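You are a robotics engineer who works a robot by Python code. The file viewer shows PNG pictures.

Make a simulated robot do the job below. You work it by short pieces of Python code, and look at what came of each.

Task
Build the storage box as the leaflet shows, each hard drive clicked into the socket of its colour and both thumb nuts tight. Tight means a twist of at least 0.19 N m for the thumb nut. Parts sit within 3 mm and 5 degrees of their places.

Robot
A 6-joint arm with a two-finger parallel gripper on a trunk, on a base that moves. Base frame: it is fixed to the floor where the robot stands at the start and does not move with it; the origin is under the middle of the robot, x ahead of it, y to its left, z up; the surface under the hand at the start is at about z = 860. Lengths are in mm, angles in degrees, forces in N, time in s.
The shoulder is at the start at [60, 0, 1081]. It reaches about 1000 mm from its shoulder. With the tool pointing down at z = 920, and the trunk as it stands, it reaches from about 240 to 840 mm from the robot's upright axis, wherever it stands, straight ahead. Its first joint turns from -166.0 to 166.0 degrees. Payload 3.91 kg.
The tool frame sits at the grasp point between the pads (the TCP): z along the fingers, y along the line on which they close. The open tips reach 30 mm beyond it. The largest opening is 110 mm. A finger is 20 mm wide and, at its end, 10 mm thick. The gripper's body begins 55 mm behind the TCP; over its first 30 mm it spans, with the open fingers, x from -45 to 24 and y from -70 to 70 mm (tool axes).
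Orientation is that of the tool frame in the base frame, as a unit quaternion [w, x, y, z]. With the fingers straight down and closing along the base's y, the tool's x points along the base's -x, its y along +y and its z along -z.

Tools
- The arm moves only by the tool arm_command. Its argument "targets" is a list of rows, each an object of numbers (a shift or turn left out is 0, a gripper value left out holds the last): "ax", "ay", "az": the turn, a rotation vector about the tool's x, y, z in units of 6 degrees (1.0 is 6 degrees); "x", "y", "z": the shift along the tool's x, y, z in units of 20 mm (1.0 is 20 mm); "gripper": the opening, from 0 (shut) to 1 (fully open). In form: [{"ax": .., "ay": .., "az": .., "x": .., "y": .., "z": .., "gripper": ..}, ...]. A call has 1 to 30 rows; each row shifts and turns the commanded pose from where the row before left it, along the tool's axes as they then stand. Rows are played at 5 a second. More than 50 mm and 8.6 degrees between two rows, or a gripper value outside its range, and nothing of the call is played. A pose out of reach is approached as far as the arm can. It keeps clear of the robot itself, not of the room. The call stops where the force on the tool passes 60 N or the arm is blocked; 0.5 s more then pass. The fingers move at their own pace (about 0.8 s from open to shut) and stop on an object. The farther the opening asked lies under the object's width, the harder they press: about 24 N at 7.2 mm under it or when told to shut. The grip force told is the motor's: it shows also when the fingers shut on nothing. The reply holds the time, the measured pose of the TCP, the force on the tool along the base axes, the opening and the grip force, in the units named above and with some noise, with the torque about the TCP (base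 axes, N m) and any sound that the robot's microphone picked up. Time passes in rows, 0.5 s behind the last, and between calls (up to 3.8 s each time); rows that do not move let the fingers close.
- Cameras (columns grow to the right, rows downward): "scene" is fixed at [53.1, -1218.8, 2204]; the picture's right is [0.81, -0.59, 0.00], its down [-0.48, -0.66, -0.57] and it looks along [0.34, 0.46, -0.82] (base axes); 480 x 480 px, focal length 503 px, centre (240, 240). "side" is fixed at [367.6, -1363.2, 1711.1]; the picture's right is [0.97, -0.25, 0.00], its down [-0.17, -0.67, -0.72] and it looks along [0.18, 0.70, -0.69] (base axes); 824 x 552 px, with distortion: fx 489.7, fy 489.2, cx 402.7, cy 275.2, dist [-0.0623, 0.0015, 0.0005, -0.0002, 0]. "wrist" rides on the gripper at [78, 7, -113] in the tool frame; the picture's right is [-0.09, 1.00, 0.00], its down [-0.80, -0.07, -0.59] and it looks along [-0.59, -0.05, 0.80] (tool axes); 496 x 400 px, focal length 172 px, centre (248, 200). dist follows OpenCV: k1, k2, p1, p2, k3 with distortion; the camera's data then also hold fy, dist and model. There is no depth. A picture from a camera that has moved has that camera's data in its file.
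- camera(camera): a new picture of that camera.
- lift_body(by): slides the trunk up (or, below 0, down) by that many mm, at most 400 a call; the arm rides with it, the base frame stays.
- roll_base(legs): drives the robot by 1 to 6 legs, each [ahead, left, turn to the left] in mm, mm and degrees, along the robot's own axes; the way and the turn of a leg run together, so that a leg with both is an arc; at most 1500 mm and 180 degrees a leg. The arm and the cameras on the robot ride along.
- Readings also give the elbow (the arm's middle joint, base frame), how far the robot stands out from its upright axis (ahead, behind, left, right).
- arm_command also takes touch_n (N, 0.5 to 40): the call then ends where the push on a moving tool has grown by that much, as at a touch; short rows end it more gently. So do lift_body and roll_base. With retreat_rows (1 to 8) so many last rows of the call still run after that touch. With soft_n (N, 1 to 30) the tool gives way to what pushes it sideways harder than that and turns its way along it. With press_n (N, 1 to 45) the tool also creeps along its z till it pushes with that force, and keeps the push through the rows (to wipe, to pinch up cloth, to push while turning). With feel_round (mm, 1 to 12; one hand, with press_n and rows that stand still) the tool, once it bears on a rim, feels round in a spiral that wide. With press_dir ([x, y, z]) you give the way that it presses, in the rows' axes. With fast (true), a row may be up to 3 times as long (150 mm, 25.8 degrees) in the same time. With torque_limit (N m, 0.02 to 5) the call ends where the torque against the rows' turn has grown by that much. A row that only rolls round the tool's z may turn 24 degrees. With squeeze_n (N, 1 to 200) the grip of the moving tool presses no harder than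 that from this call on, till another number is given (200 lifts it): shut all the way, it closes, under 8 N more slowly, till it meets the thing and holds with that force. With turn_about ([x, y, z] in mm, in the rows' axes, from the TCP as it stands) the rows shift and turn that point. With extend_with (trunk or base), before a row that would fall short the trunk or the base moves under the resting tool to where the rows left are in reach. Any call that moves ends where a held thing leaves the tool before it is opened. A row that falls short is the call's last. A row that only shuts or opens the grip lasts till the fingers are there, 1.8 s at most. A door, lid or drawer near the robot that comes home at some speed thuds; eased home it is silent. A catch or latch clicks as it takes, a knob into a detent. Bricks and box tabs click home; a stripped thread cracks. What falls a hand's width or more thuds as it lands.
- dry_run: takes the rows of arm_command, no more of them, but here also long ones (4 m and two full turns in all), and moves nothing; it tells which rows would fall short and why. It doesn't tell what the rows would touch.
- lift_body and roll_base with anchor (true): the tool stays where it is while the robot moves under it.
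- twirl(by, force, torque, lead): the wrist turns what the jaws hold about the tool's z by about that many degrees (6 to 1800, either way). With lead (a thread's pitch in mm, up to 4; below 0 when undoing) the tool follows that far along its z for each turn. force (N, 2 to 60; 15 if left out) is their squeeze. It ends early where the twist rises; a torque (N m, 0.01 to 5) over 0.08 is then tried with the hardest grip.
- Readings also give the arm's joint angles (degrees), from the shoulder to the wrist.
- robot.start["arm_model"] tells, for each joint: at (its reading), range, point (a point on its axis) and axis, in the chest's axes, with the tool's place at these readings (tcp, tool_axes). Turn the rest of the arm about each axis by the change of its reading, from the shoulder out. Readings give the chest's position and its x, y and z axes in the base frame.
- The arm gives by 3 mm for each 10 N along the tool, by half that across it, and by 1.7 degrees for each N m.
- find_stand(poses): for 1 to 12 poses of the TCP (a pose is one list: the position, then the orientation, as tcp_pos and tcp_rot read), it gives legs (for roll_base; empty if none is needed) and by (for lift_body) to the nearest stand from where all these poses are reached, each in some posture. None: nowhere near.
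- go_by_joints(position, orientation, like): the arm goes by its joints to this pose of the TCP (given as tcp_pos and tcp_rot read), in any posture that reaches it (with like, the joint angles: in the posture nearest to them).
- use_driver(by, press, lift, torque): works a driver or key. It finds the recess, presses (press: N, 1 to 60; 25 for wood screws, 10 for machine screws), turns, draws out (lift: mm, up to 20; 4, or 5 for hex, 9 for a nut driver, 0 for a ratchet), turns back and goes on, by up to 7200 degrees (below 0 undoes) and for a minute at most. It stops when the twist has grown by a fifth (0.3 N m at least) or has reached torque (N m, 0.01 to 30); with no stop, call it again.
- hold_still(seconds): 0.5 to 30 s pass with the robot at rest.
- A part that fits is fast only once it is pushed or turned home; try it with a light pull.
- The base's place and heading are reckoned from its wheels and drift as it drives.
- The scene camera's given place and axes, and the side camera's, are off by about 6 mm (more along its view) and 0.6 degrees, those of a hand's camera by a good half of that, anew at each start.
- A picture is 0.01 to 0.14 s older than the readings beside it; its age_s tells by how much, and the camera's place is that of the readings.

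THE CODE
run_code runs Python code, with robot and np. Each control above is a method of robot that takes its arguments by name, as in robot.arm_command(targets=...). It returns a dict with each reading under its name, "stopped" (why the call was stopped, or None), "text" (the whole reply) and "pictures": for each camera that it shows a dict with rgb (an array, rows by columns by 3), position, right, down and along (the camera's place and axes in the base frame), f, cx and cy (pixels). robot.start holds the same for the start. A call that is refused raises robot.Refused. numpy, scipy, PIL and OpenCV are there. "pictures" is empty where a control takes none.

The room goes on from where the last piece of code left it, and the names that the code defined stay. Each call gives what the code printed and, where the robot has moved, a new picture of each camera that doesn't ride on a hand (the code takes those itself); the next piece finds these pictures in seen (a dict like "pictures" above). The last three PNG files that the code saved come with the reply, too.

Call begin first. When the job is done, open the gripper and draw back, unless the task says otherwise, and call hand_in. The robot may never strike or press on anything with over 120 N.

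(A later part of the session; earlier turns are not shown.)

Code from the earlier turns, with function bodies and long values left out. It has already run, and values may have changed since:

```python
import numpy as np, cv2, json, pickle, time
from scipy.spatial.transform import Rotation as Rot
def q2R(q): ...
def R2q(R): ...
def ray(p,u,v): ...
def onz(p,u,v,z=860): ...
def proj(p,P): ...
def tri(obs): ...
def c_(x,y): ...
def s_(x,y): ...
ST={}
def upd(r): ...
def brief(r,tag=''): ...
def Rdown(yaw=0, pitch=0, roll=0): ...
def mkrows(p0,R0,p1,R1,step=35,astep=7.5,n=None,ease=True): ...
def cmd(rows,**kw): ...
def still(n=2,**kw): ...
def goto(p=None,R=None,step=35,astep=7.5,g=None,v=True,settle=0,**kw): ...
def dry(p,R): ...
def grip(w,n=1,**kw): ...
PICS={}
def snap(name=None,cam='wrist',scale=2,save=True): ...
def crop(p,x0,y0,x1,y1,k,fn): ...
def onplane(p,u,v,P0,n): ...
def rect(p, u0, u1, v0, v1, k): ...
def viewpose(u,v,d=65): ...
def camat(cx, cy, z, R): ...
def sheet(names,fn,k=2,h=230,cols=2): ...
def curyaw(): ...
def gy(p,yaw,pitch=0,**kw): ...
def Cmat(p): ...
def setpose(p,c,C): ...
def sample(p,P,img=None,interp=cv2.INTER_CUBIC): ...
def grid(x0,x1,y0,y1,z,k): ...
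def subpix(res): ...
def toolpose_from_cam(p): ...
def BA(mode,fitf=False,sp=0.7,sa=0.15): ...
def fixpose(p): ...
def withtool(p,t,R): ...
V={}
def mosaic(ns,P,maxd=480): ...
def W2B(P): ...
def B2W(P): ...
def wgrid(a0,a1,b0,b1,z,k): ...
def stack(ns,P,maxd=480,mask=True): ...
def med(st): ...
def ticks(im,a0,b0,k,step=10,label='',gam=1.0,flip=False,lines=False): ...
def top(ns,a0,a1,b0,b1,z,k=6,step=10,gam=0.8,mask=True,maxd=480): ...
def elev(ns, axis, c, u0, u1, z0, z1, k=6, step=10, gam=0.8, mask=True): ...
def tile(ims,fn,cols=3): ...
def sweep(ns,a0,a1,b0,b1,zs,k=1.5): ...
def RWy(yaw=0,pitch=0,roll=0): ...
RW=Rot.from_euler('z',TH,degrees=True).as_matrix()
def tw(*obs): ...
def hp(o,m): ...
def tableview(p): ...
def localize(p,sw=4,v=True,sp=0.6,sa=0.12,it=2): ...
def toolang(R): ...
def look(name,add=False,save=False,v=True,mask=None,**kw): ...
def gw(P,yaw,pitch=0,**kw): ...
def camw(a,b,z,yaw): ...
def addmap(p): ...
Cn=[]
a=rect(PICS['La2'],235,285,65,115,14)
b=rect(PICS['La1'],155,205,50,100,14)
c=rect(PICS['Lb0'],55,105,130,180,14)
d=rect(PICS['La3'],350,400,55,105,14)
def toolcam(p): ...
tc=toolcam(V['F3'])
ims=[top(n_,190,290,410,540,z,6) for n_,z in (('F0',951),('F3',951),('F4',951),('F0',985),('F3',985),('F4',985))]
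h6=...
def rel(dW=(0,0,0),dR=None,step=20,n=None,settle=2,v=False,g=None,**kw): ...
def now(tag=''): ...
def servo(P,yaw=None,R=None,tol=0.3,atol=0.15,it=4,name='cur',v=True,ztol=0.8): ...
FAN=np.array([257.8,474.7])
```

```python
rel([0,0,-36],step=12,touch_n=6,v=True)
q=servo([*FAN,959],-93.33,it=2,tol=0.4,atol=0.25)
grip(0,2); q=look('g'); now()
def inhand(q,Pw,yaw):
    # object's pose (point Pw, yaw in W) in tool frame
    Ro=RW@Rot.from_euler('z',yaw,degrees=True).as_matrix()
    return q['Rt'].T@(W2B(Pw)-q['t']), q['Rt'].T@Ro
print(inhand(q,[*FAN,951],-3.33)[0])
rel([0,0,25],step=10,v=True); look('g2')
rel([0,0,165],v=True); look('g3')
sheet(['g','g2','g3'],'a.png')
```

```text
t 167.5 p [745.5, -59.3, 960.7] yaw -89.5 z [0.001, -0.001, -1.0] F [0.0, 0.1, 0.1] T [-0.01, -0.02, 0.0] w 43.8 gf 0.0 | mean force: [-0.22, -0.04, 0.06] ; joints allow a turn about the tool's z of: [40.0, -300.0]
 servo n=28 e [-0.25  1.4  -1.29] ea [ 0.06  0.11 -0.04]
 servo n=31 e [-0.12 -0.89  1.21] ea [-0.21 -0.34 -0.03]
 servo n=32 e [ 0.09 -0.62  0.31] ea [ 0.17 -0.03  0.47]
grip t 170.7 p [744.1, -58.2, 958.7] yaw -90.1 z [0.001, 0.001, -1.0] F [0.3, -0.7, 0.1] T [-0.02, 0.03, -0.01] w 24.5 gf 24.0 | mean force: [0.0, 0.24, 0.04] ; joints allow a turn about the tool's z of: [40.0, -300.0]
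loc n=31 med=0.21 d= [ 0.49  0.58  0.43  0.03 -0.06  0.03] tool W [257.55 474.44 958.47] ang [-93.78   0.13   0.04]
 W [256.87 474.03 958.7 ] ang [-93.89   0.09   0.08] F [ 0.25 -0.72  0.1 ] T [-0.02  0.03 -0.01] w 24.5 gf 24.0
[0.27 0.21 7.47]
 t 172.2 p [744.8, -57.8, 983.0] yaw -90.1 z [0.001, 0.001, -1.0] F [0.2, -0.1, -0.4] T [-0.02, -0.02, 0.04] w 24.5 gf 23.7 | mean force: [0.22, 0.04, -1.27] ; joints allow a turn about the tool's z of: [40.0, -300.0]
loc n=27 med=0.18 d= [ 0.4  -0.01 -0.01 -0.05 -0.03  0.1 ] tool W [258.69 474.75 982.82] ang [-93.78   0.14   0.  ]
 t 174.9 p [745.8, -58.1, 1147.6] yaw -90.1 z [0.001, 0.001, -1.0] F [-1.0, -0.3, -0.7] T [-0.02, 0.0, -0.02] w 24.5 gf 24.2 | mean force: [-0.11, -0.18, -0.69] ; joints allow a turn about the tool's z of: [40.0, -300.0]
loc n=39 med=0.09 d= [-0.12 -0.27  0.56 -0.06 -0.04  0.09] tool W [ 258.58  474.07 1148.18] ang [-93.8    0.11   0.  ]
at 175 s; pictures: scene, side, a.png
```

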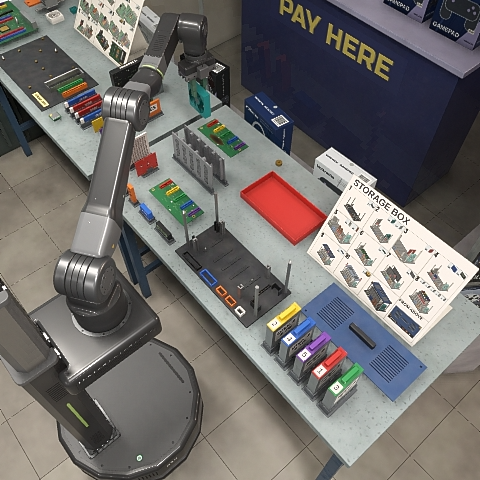

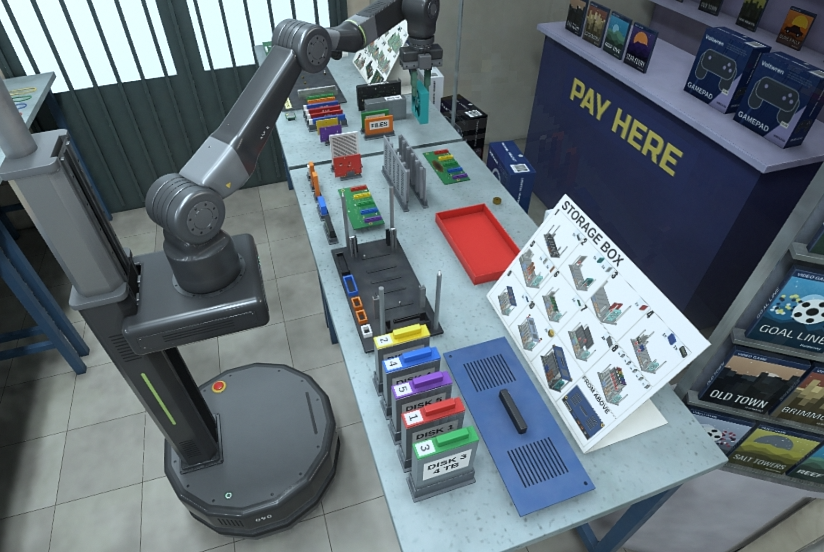

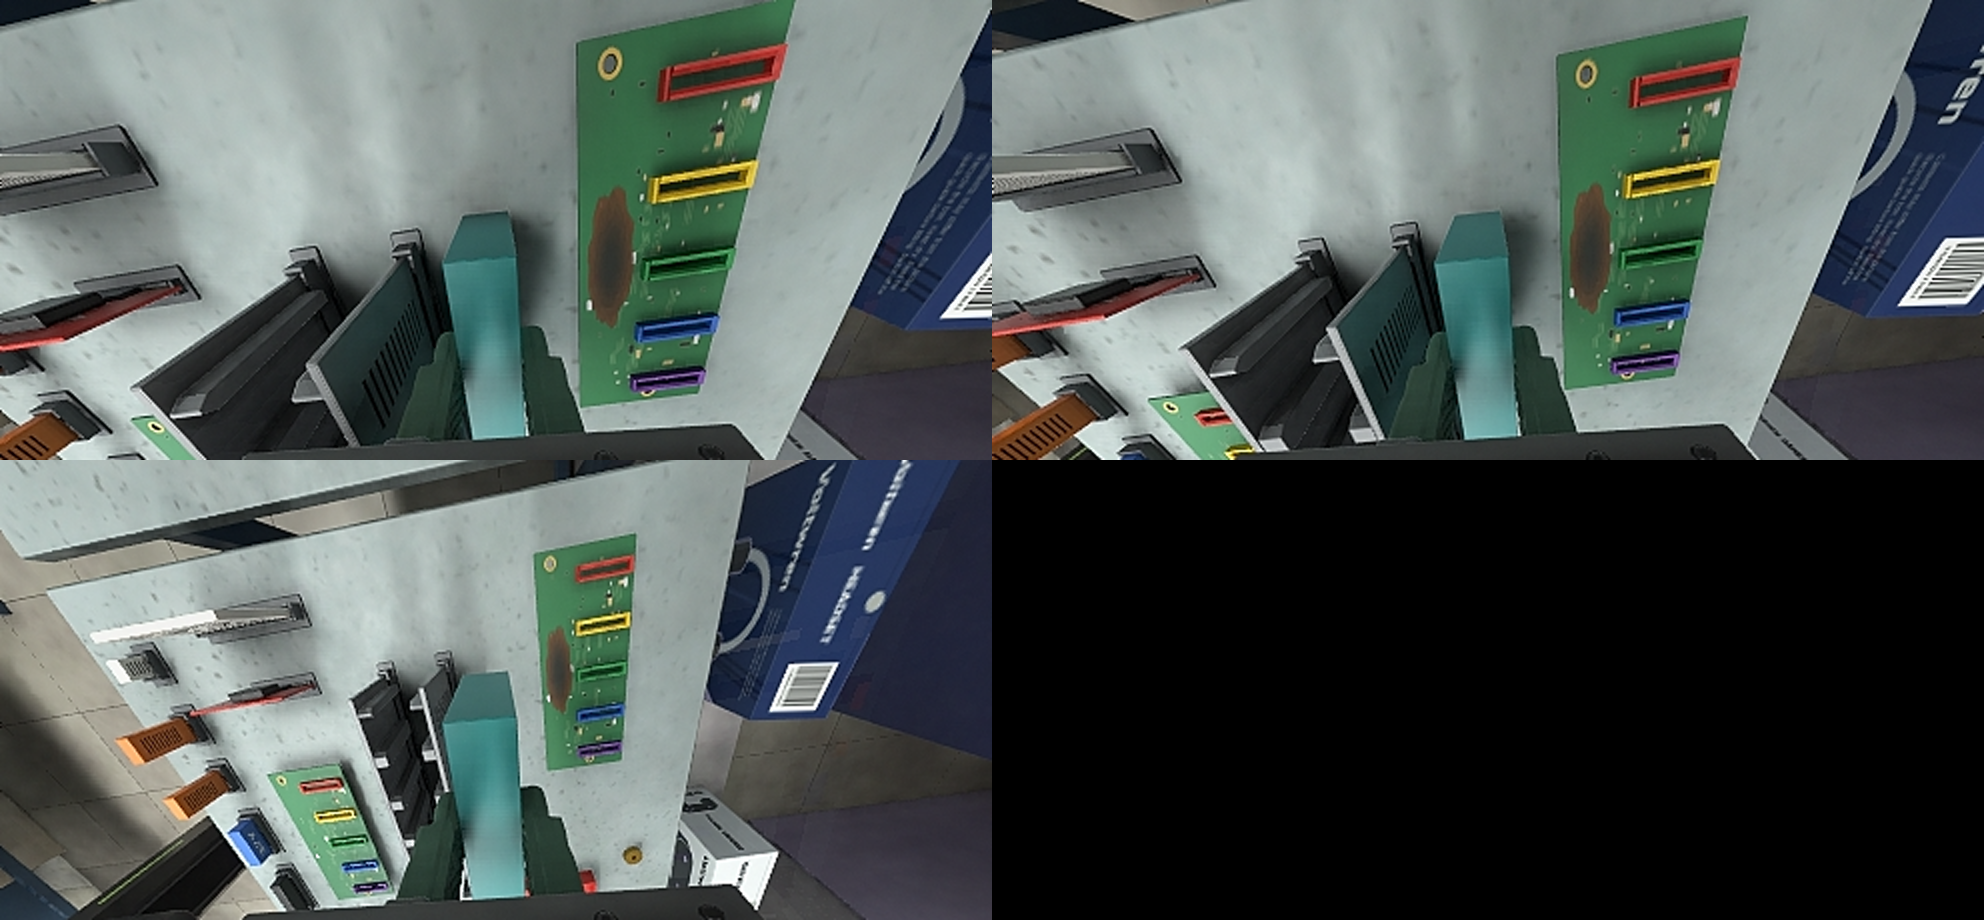

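```python
def ttop(n_,x0,x1,y0,y1,z,k=8,step=5,gam=0.8):
    p=toolcam(V[n_]); return ticks(sample(p,grid(x0,x1,y0,y1,z,k)),x0,y0,k,step,'%s tz=%.1f'%(n_,z),gam)
def tside(n_,x,y0,y1,z0,z1,k=8,step=5,gam=0.8):
    p=toolcam(V[n_]); g=grid(z0,z1,y0,y1,x,k); P=np.stack([g[...,2],g[...,1],g[...,0]],-1)
    return ticks(sample(p,P),z0,y0,k,step,'%s tx=%.1f'%(n_,x),gam)
tile([ttop('g3',-10,60,-25,25,7.5),ttop('g3',-10,60,-25,25,99.5)],'a.png',2)
rel([0,0,35])
gw([15,-143.1,1180],0,settle=2)
q=servo([15,-143.1,1180],0,it=1)
rel([0,0,-110],touch_n=5,v=True)
q=servo([14.9,-143.1,1070],0,it=1)
sheet(['cur'],'b.png',3,cols=1)
```

```text
t 181.3 p [545.8, -691.7, 1181.5] yaw 4.0 z [-0.002, -0.002, -1.0] F [0.2, -0.1, -0.2] T [-0.01, 0.01, -0.01] w 24.5 gf 24.0 | mean force: [0.13, 0.14, -0.93] ; joints allow a turn about the tool's z of: [190.0, -140.0]
 servo n=65 e [-2.31  1.49 -1.02] ea [ 0.13 -0.1  -0.2 ]
 servo n=59 e [ 0.93 -0.02 -0.09] ea [ 0.09 -0.11 -0.2 ]
 t 187.1 p [541.8, -690.7, 1070.3] yaw 4.0 z [-0.004, -0.002, -1.0] F [0.4, -0.2, -0.5] T [0.0, 0.01, 0.01] w 24.5 gf 24.3 | mean force: [-0.1, 0.14, -0.98] ; joints allow a turn about the tool's z of: [190.0, -150.0]
 servo n=45 e [ 1.65 -1.24 -0.92] ea [ 0.12 -0.18 -0.22]
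 servo n=45 e [-1.34 -0.12 -0.05] ea [0.04 0.17 0.13]
at 188 s; pictures: scene, side, a.png, b.png
```

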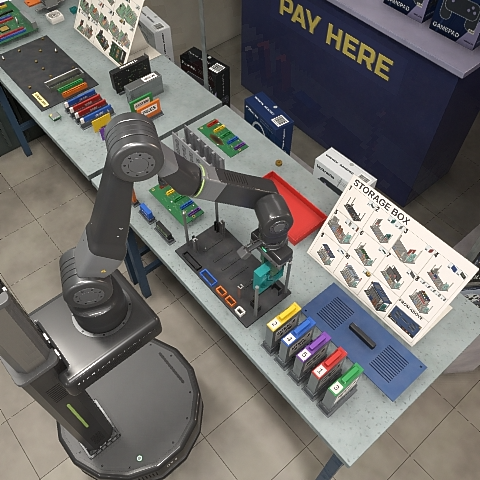

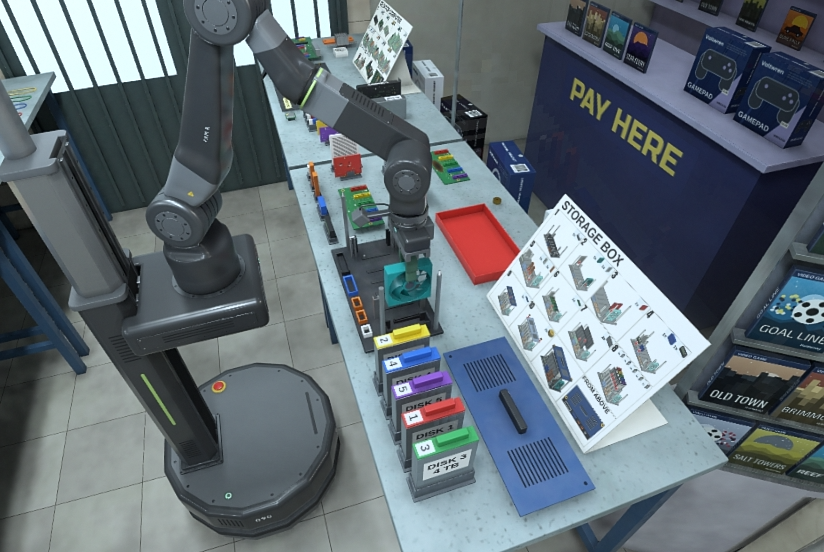

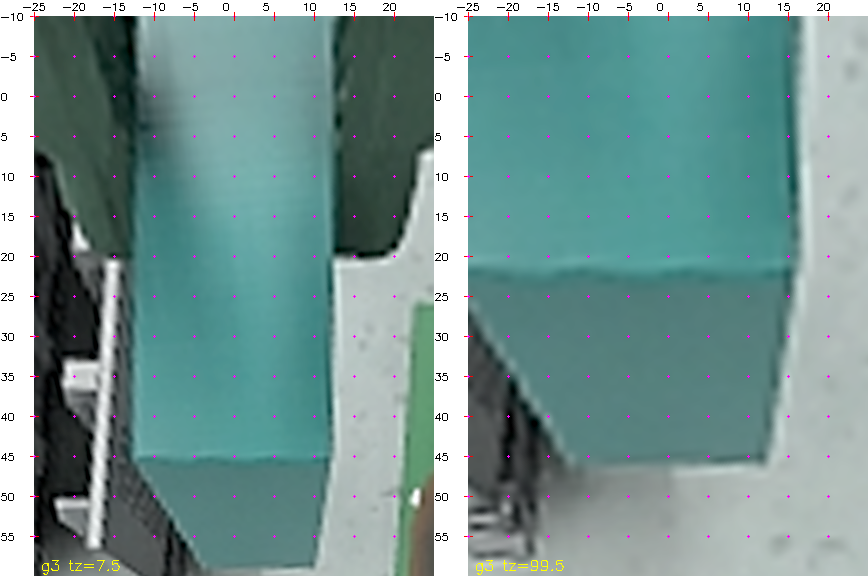

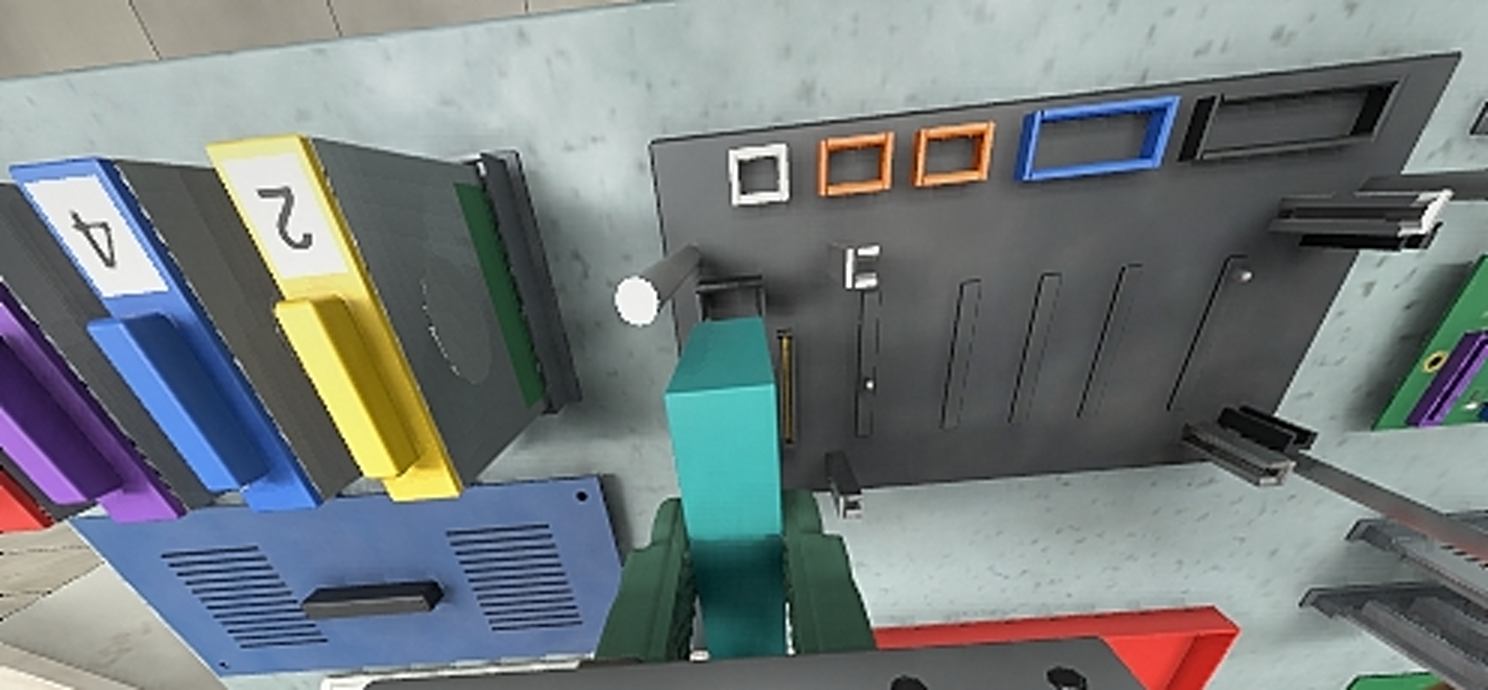

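```python
h7 = r'''
def stip(tip,P,yaw=None,R=None,tol=0.3,atol=0.4,it=6,gain=0.8,name='cur',v=True,ztol=1.2):
    P=np.array(P,float); Rt=RWy(yaw) if R is None else R; tip=np.array(tip,float)
    for k in range(it+1):
        q=look(name,v=False)
        e=P-B2W(q['t']+q['Rt']@tip); dR=Rt@q['Rt'].T; ea=np.degrees(Rot.from_matrix(dR).as_rotvec())@RW
        if v: print(' stip n=%d e'%q['nloc'],e,'ea',ea)
        rot=np.abs(ea).max()>atol
        if (np.abs(e[:2]).max()<tol and abs(e[2])<ztol and not rot) or k==it: break
        if rot and k<it-1: r=rel(P-B2W(q['t']+Rt@tip),dR,n=2)
        else:
            d=e*gain
            if abs(e[2])<ztol: d[2]=0
            r=rel(d,n=1)
        if r['stopped']: break
    return q
def down(d,touch=8,step=3,**kw):
    r=rel([0,0,-d],n=int(np.ceil(abs(d)/step)),touch_n=touch,**kw); now('down')
    return r
'''
open('h7.py','w').write(h7); exec(h7)
rel([0,0,-65],touch_n=5)
q=stip([0,0,99.5],[15,-143.1,903],0)
sheet(['cur'],'b.png',3,cols=1)
```

```text
stip n=36 e [-0.87  0.34 -2.67] ea [0.03 0.23 0.12]
 stip n=32 e [-0.31 -0.17 -0.4 ] ea [-0.01  0.19  0.12]
 stip n=34 e [-0.31 -0.14 -0.43] ea [-0.01  0.21  0.13]
 stip n=36 e [0.48 0.31 0.59] ea [0.02 0.18 0.14]
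 stip n=35 e [0.53 0.23 0.49] ea [0.02 0.16 0.13]
 stip n=34 e [0.54 0.26 0.59] ea [0.01 0.18 0.14]
 stip n=35 e [0.26 0.33 0.51] ea [0.05 0.17 0.13]
at 196 s; pictures: scene, side, b.png
```

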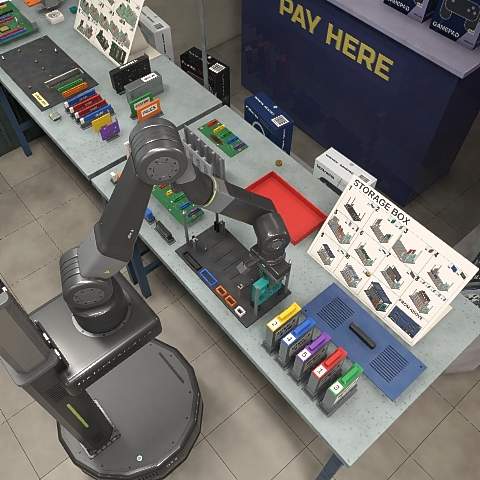

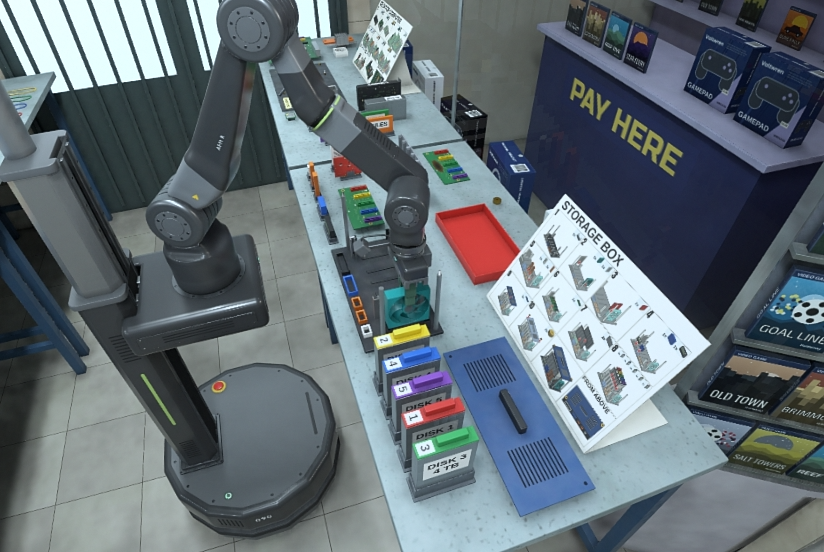

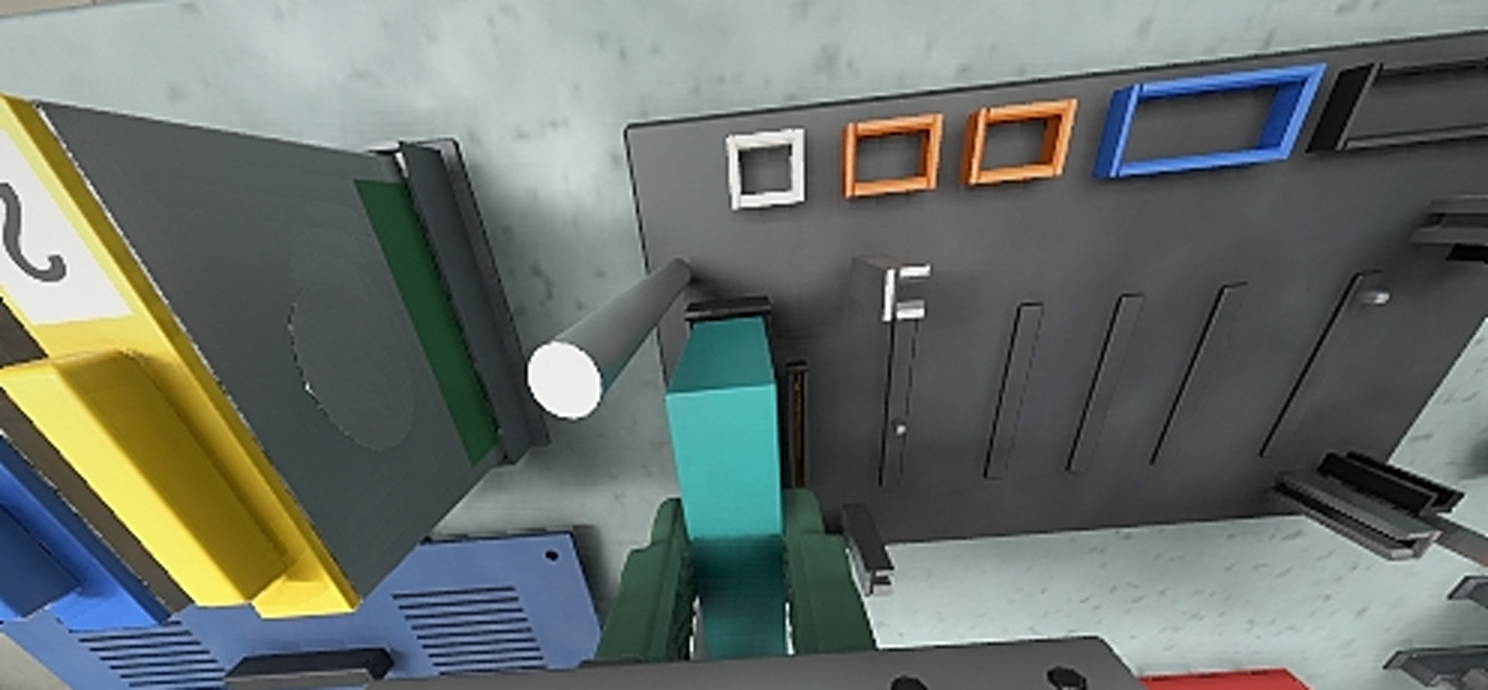

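```python
r=down(40,touch=8,step=2.5); q=look('cur'); print(B2W(q['t']+q['Rt']@[0,0,99.5]))
sheet(['cur'],'b.png',3,cols=1)
```

```text
t 198.9 p [543.4, -691.0, 970.0] yaw 3.7 z [0.002, 0.0, -1.0] F [-0.5, 0.1, -0.7] T [0.0, 0.02, 0.01] w 24.4 gf 23.9 | joints allow a turn about the tool's z of: [190.0, -150.0] ; stopped in row 14: the force on the tool changed by as much as was asked; the commanded pose now lies on the row's line, as far along as the tool got
down W [  14.56 -144.04  970.  ] ang [-0.14  0.11 -0.  ] F [-0.49  0.13 -0.7 ] T [0.   0.02 0.01] w 24.4 gf 23.9
loc n=27 med=0.12 d= [-0.1   0.02  0.43  0.03 -0.02  0.02] tool W [  15.23 -144.1   970.51] ang [-0.13  0.13  0.03]
[  15.45 -144.06  871.01]
at 199 s; pictures: scene, side, b.png
```

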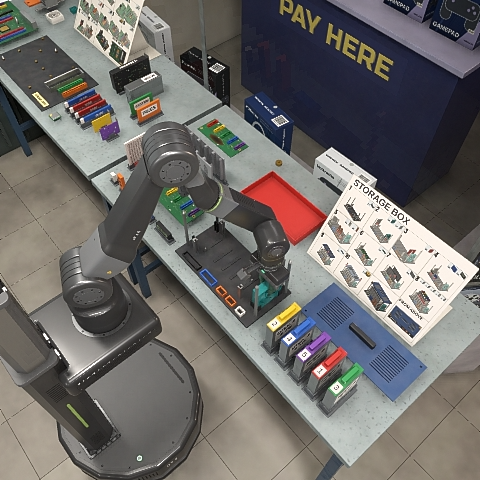

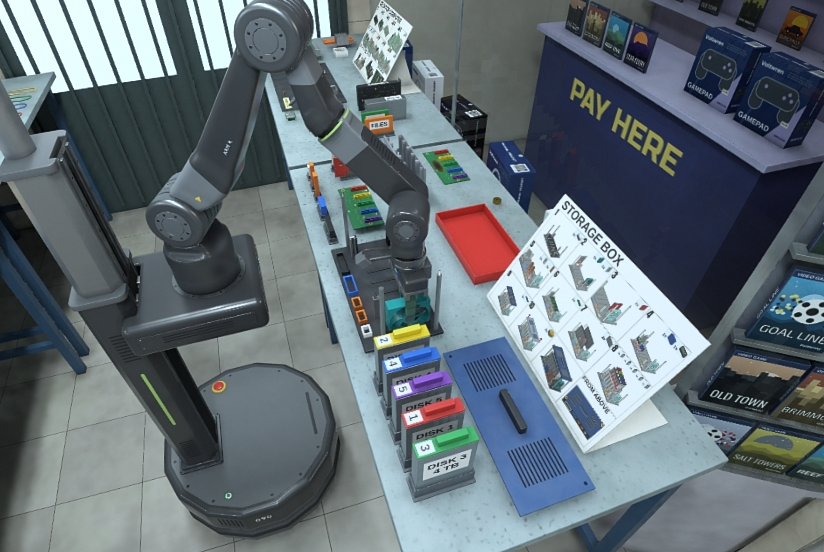

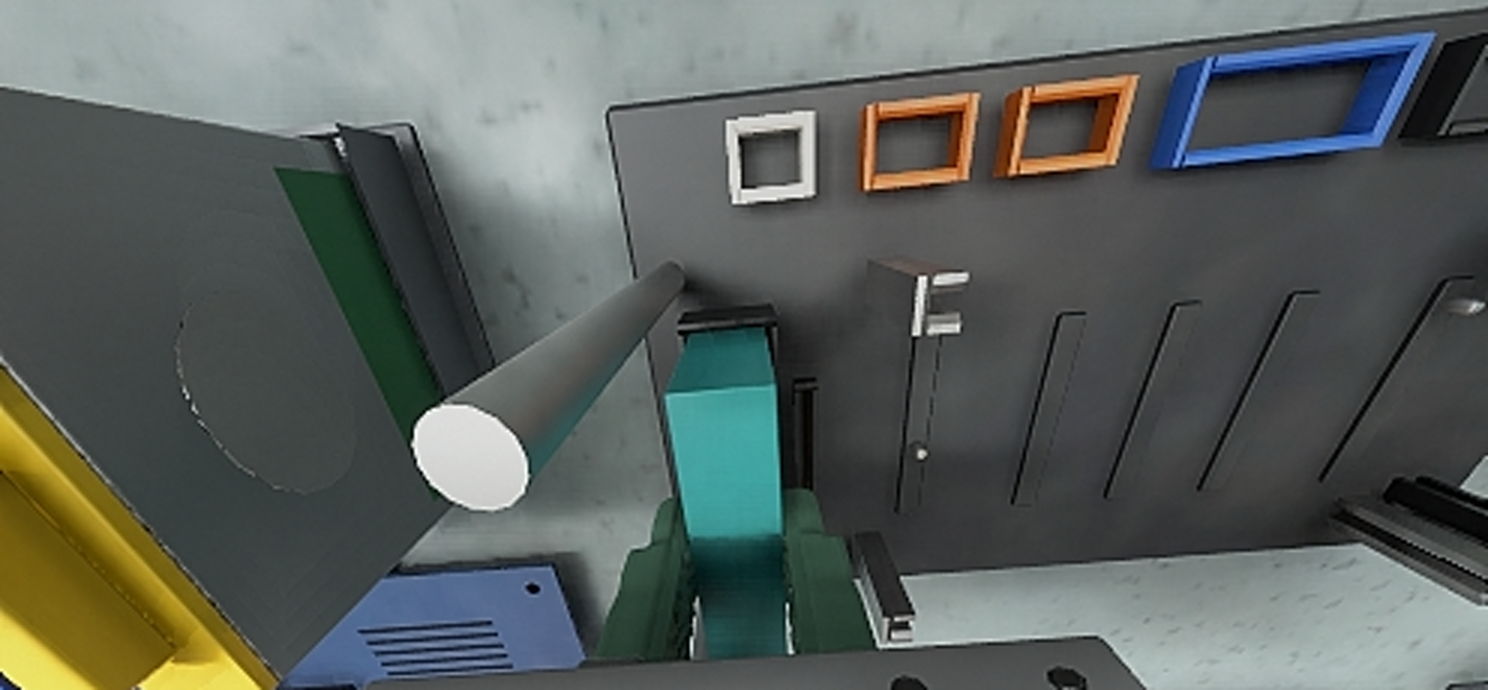

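```python
r=still(8,press_n=8); brief(r); now(); q=look('cur'); print(B2W(q['t']+q['Rt']@[0,0,99.5]))
print('plate top', sweep(Cn,-91,-85,-60,60,np.arange(860,876,.5)), sweep(Cn,-20,60,-30,70,np.arange(865,880,.5)))
tile([ttop('cur',-10,60,-25,25,7.5),elev(['C0'],'b',-171,-100,100,850,880,6),elev(['C7'],'b',0,-100,-50,850,890,6)],'a.png',2)
```

```text
t 200.6 p [543.2, -691.0, 969.8] yaw 3.7 z [0.006, 0.0, -1.0] F [-0.6, 0.1, 6.7] T [0.01, 0.06, 0.01] w 24.4 gf 24.5 | mean force: [-1.16, 0.58, 5.99] ; joints allow a turn about the tool's z of: [190.0, -150.0]
 W [  14.36 -144.02  969.8 ] ang [-0.14  0.34 -0.01] F [-0.59  0.14  6.7 ] T [0.01 0.06 0.01] w 24.4 gf 24.5
loc n=30 med=0.12 d= [ 0.27 -0.11  0.21 -0.01 -0.01  0.05] tool W [  15.05 -143.85  970.08] ang [-0.12  0.31 -0.02]
[  15.58 -143.89  870.58]
plate top (870.5, 0.58) (874.0, 0.65)
at 201 s; pictures: scene, side
```

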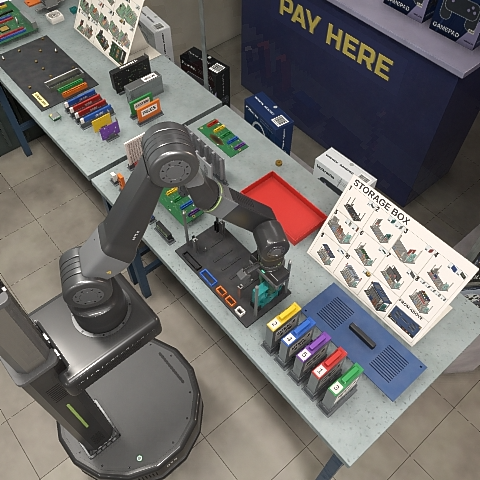

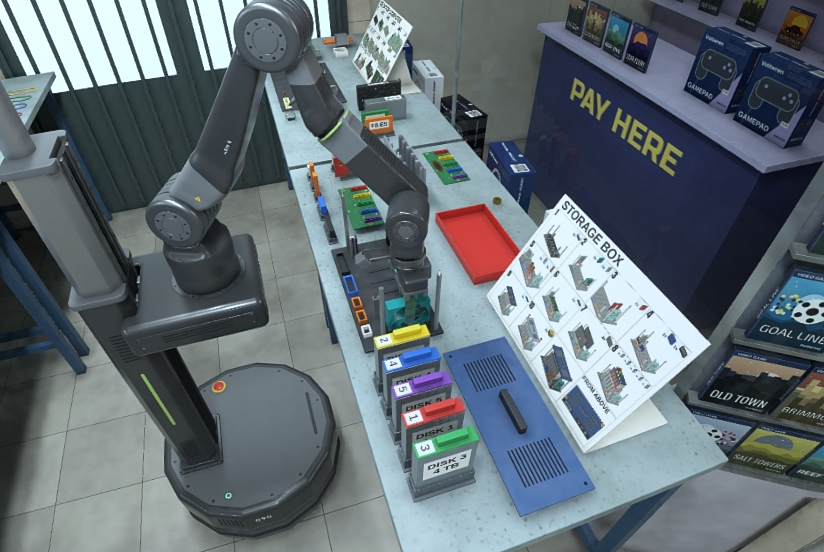

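```python
r=still(8,press_n=16); brief(r); q=look('cur'); print(B2W(q['t']+q['Rt']@[0,0,99.5]))
r=still(6,press_n=2); brief(r)
grip(40,1); rel([0,0,110],v=True); look('fan_done')
gw([20,-40,1100],0,settle=2); look('fan_done2')
print(sweep(['fan_done','fan_done2'],-40,70,-160,-125,np.arange(950,975,.5)))
tile([top('fan_done',-50,80,-170,-100,963),top('fan_done2',-50,80,-170,-100,963)],'a.png',2)
# filter and card
for i,(P,yaw) in enumerate([([60,480,1100],0),([110,560,1060],0),([80,510,1060],0),([35,470,1060],-90),([35,500,1060],-90),([35,420,1060],-90)]):
    r=gw(P,yaw,settle=2,v=False); look('G%d'%i,add=True)
sheet(['G%d'%i for i in range(6)],'b.png')
```

```text
t 202.4 p [543.2, -691.0, 969.8] yaw 3.7 z [0.006, 0.0, -1.0] F [-0.5, 0.5, 16.6] T [0.01, 0.13, 0.0] w 24.4 gf 24.4 | mean force: [-1.57, 0.46, 14.2] ; joints allow a turn about the tool's z of: [190.0, -150.0]
loc n=30 med=0.12 d= [ 0.23  0.    0.08 -0.03 -0.02  0.04] tool W [  15.04 -143.71  969.97] ang [-0.12  0.32 -0.05]
[  15.59 -143.79  870.47]
 t 203.8 p [543.2, -691.0, 969.8] yaw 3.7 z [0.006, 0.0, -1.0] F [-1.6, -0.5, 2.0] T [0.02, -0.02, 0.0] w 24.4 gf 24.1 | mean force: [-1.07, 0.29, 3.27] ; joints allow a turn about the tool's z of: [190.0, -150.0]
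grip t 204.8 p [544.8, -691.2, 969.3] yaw 3.7 z [0.004, 0.0, -1.0] F [-0.5, -0.6, 0.1] T [-0.01, 0.0, -0.04] w 40.0 gf 0.1 | mean force: [-0.3, 0.21, 0.86] ; joints allow a turn about the tool's z of: [190.0, -150.0]
 t 206.9 p [543.1, -688.9, 1081.3] yaw 3.7 z [0.004, 0.0, -1.0] F [0.9, 0.2, 0.5] T [0.0, 0.02, 0.01] w 40.0 gf 0.2 | mean force: [-0.17, -0.41, -0.03] ; joints allow a turn about the tool's z of: [190.0, -150.0]
loc n=55 med=0.09 d= [ 0.22 -0.52 -0.27 -0.01 -0.    0.04] tool W [  15.24 -143.04 1080.5 ] ang [-0.12  0.23  0.02]
 t 208.5 p [543.9, -588.5, 1098.0] yaw 3.7 z [0.004, 0.0, -1.0] F [0.5, 0.6, -0.9] T [0.02, -0.01, -0.06] w 40.0 gf 0.0 | mean force: [-0.1, -0.09, 0.05] ; joints allow a turn about the tool's z of: [180.0, -160.0]
loc n=50 med=0.11 d= [-0.32  0.21  0.13 -0.01  0.03 -0.03] tool W [  22.28  -41.11 1098.47] ang [-0.15  0.21 -0.01]
(950.0, -1.0)
loc n=91 med=0.12 d= [ 0.05 -0.51 -0.07  0.01  0.    0.02] tool W [  59.14  482.09 1098.27] ang [-0.13 -0.25 -0.07]
loc n=62 med=0.14 d= [-0.13  0.08  0.22 -0.    0.01  0.07] tool W [ 109.18  558.22 1061.68] ang [ 0.38 -0.2  -0.01]
loc n=86 med=0.14 d= [-0.43  0.15  0.48  0.07  0.01  0.03] tool W [  80.33  509.47 1061.13] ang [-0.11  0.12  0.37]
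loc n=37 med=0.15 d= [-0.18 -0.34  0.3  -0.03 -0.01 -0.  ] tool W [  33.76  470.96 1059.48] ang [-89.9    0.17  -0.36]
loc n=32 med=0.11 d= [-0.41  0.49  0.22  0.06 -0.04  0.06] tool W [  35.64  498.71 1059.22] ang [-89.87   0.08   0.3 ]
loc n=37 med=0.11 d= [ 0.41  0.38  0.07  0.09 -0.05 -0.03] tool W [  35.05  422.75 1061.45] ang [-89.87   0.05  -0.39]
at 221 s; pictures: scene, side, a.png, b.png
```

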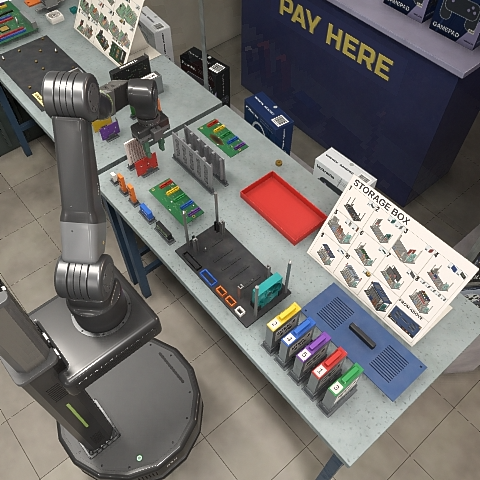

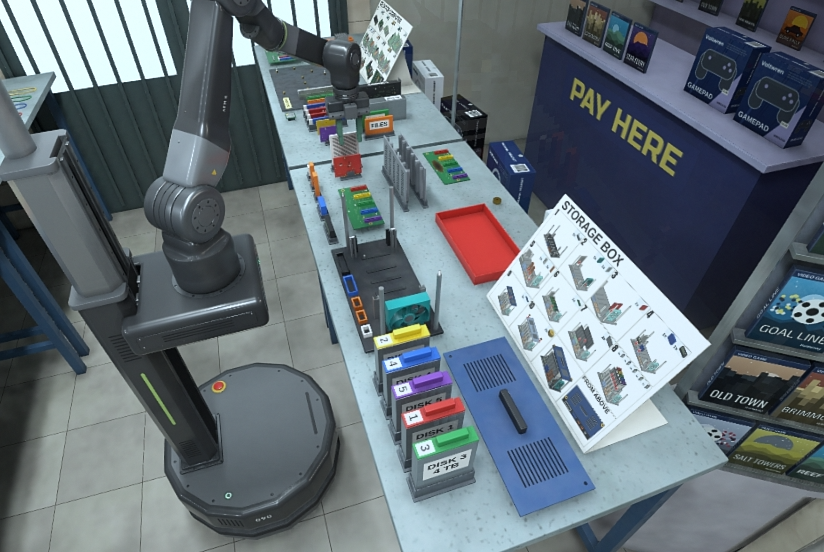

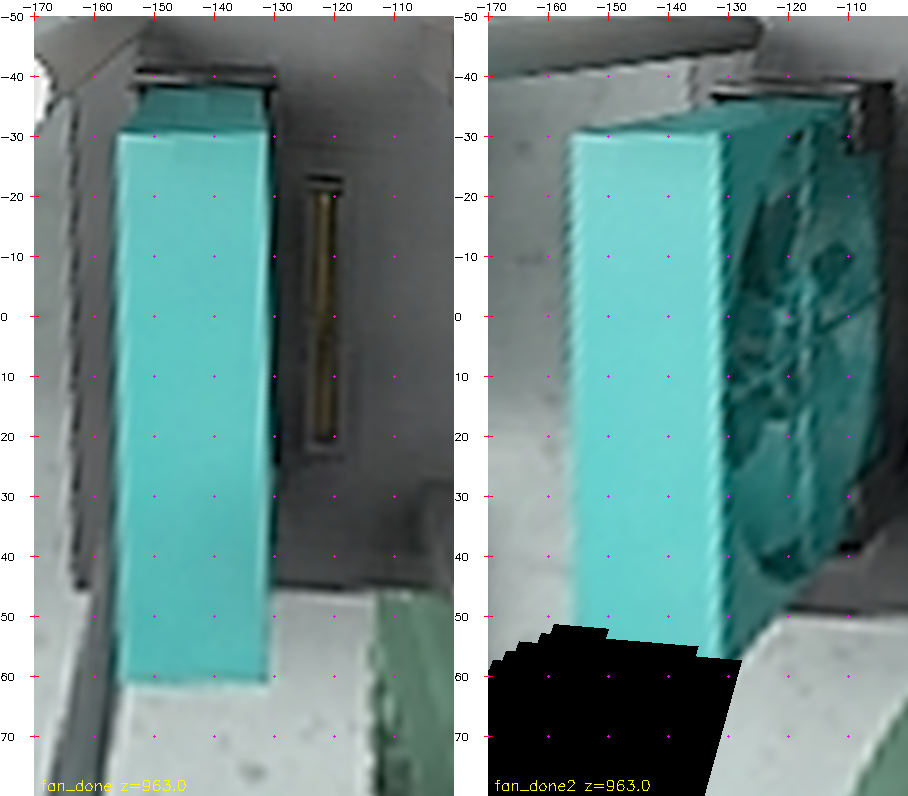

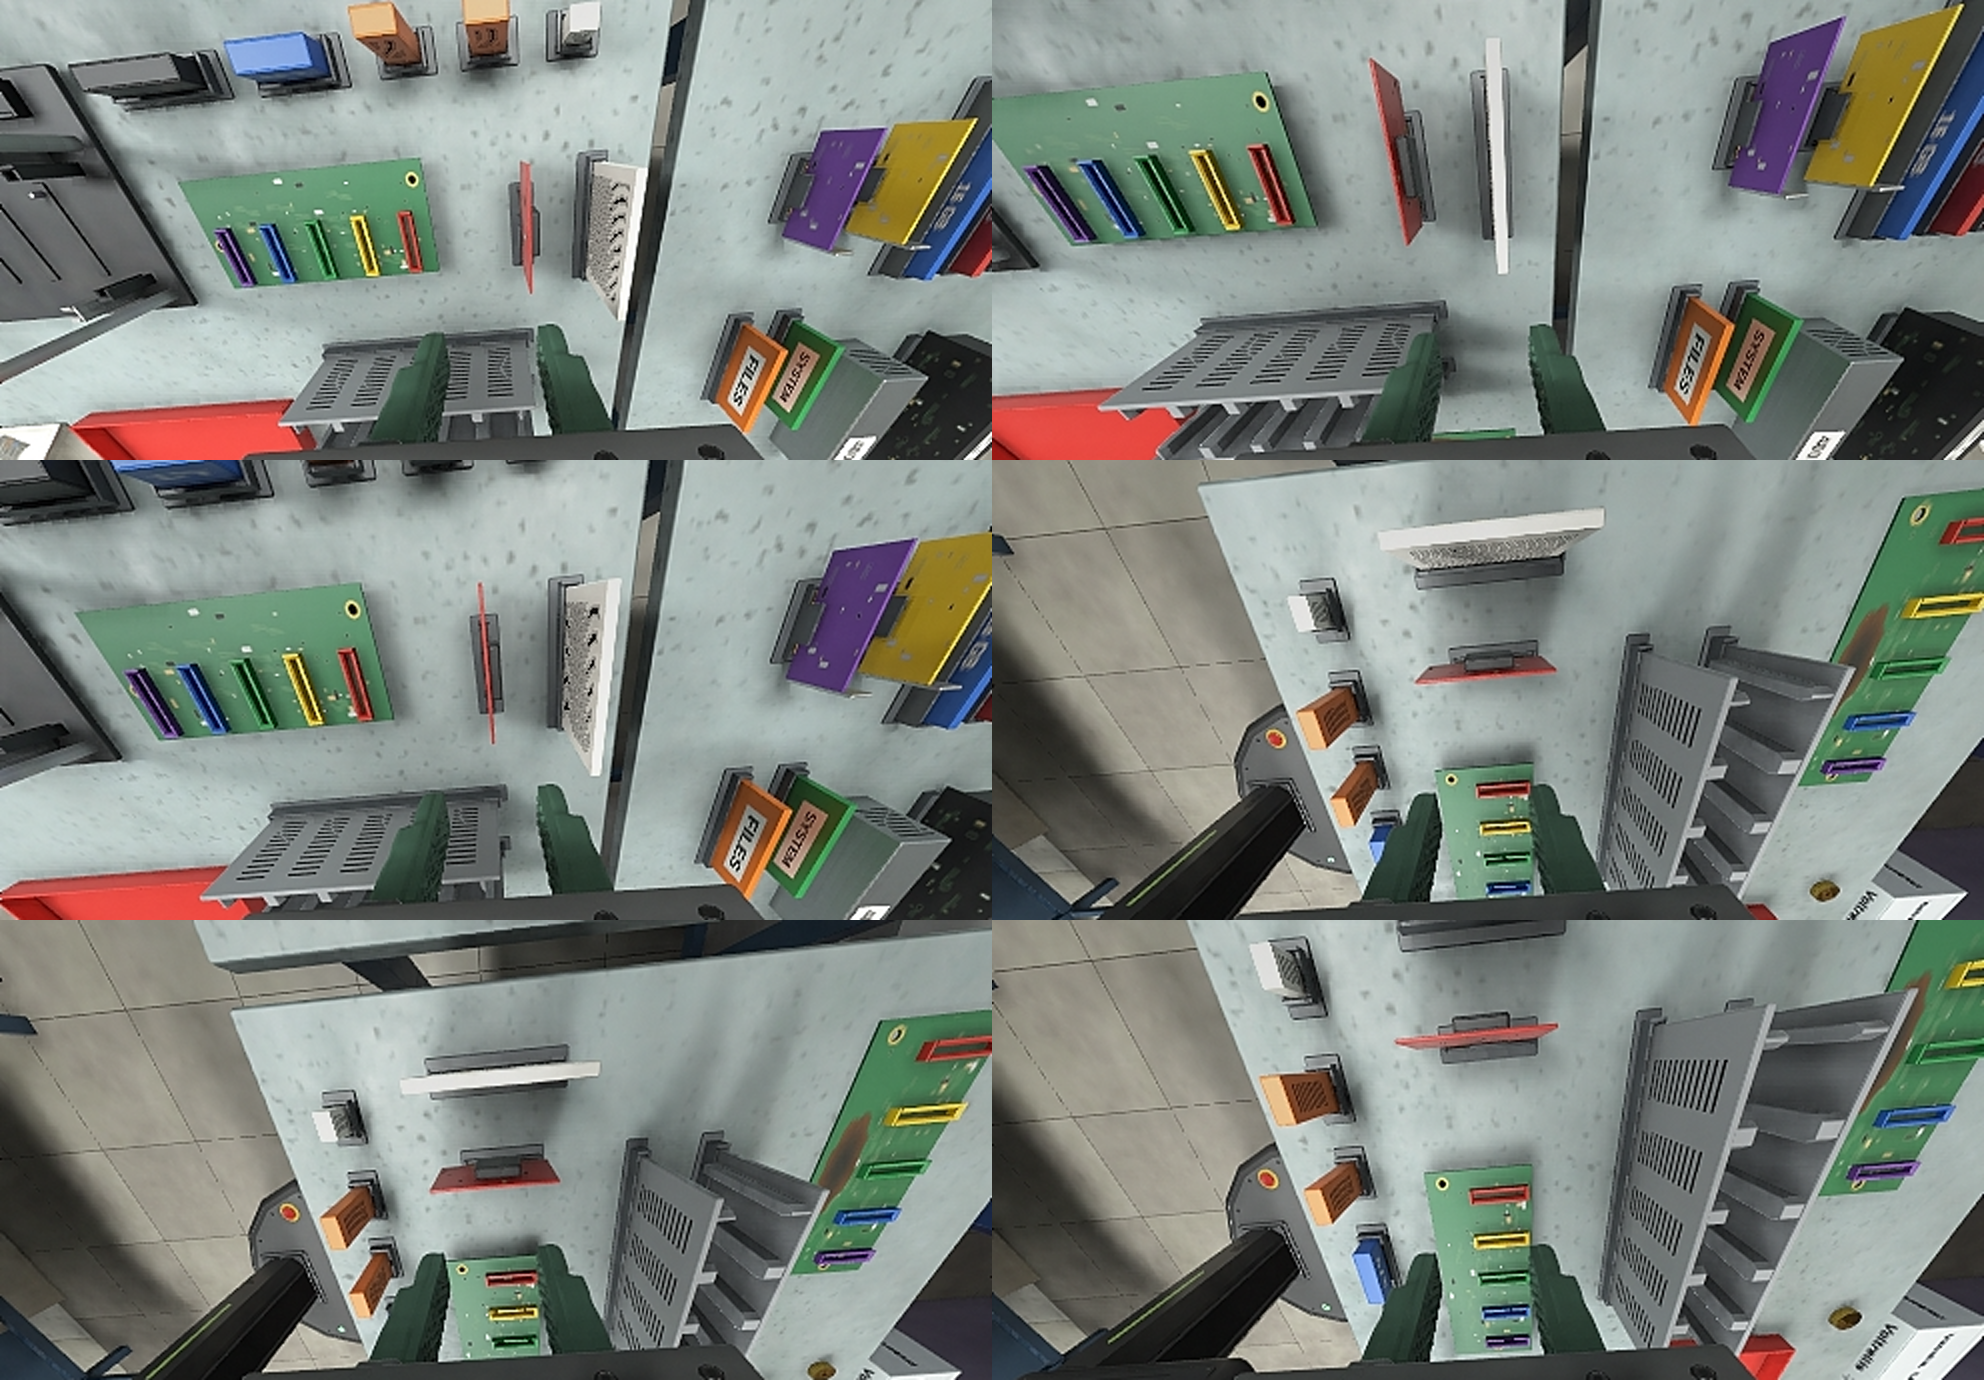

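```python
print('filter',tw(('G1',1493-992,39),('G2',615,579-460),('G3',1379-992,541-460),('G4',401,1086-920)),tw(('G1',1503-992,273),('G2',596,774-460),('G3',1604-992,517-460),('G4',600,1069-920)))
print('card',tw(('G1',1371-992,59),('G2',481,584-460),('G3',1417-992,681-460),('G4',431,1190-920),('G5',1396-992,1043-920)),tw(('G1',1408-992,244),('G2',493,743-460),('G3',1556-992,670-460),('G4',559,1182-920),('G5',1557-992,1027-920)))
tile([top(n_,-15,100,545,585,968,8,step=5) for n_ in ('G1','G2','G3','G4','P2')],'a.png',5)
tile([top(n_,-15,100,490,530,925,8,step=5) for n_ in ('G1','G2','G3','G4','G5')],'b.png',5)
tile([elev('P9','b',507,-20,100,850,940,5),elev('P10','b',507,-20,100,850,940,5),elev('P8','b',507,-20,100,850,940,5),elev('G4','b',511,-20,100,850,940,5),elev('w1','b',511,-20,100,850,940,5,mask=False),elev('P8','b',564,-20,100,850,980,5)],'c.png',3)
```

```text
filter (array([  0.11, 570.12, 982.67]), [0.54, 0.26, 0.47, 0.22]) (array([ 89.52, 569.91, 982.45]), [0.28, 0.47, 0.41, 0.47])
card (array([ -4.72, 511.04, 935.23]), [0.97, 0.46, 0.56, 0.29, 0.74]) (array([ 80.6 , 510.62, 936.58]), [0.36, 0.09, 0.35, 0.49, 0.19])
at 221 s; pictures: a.png, b.png, c.png
```

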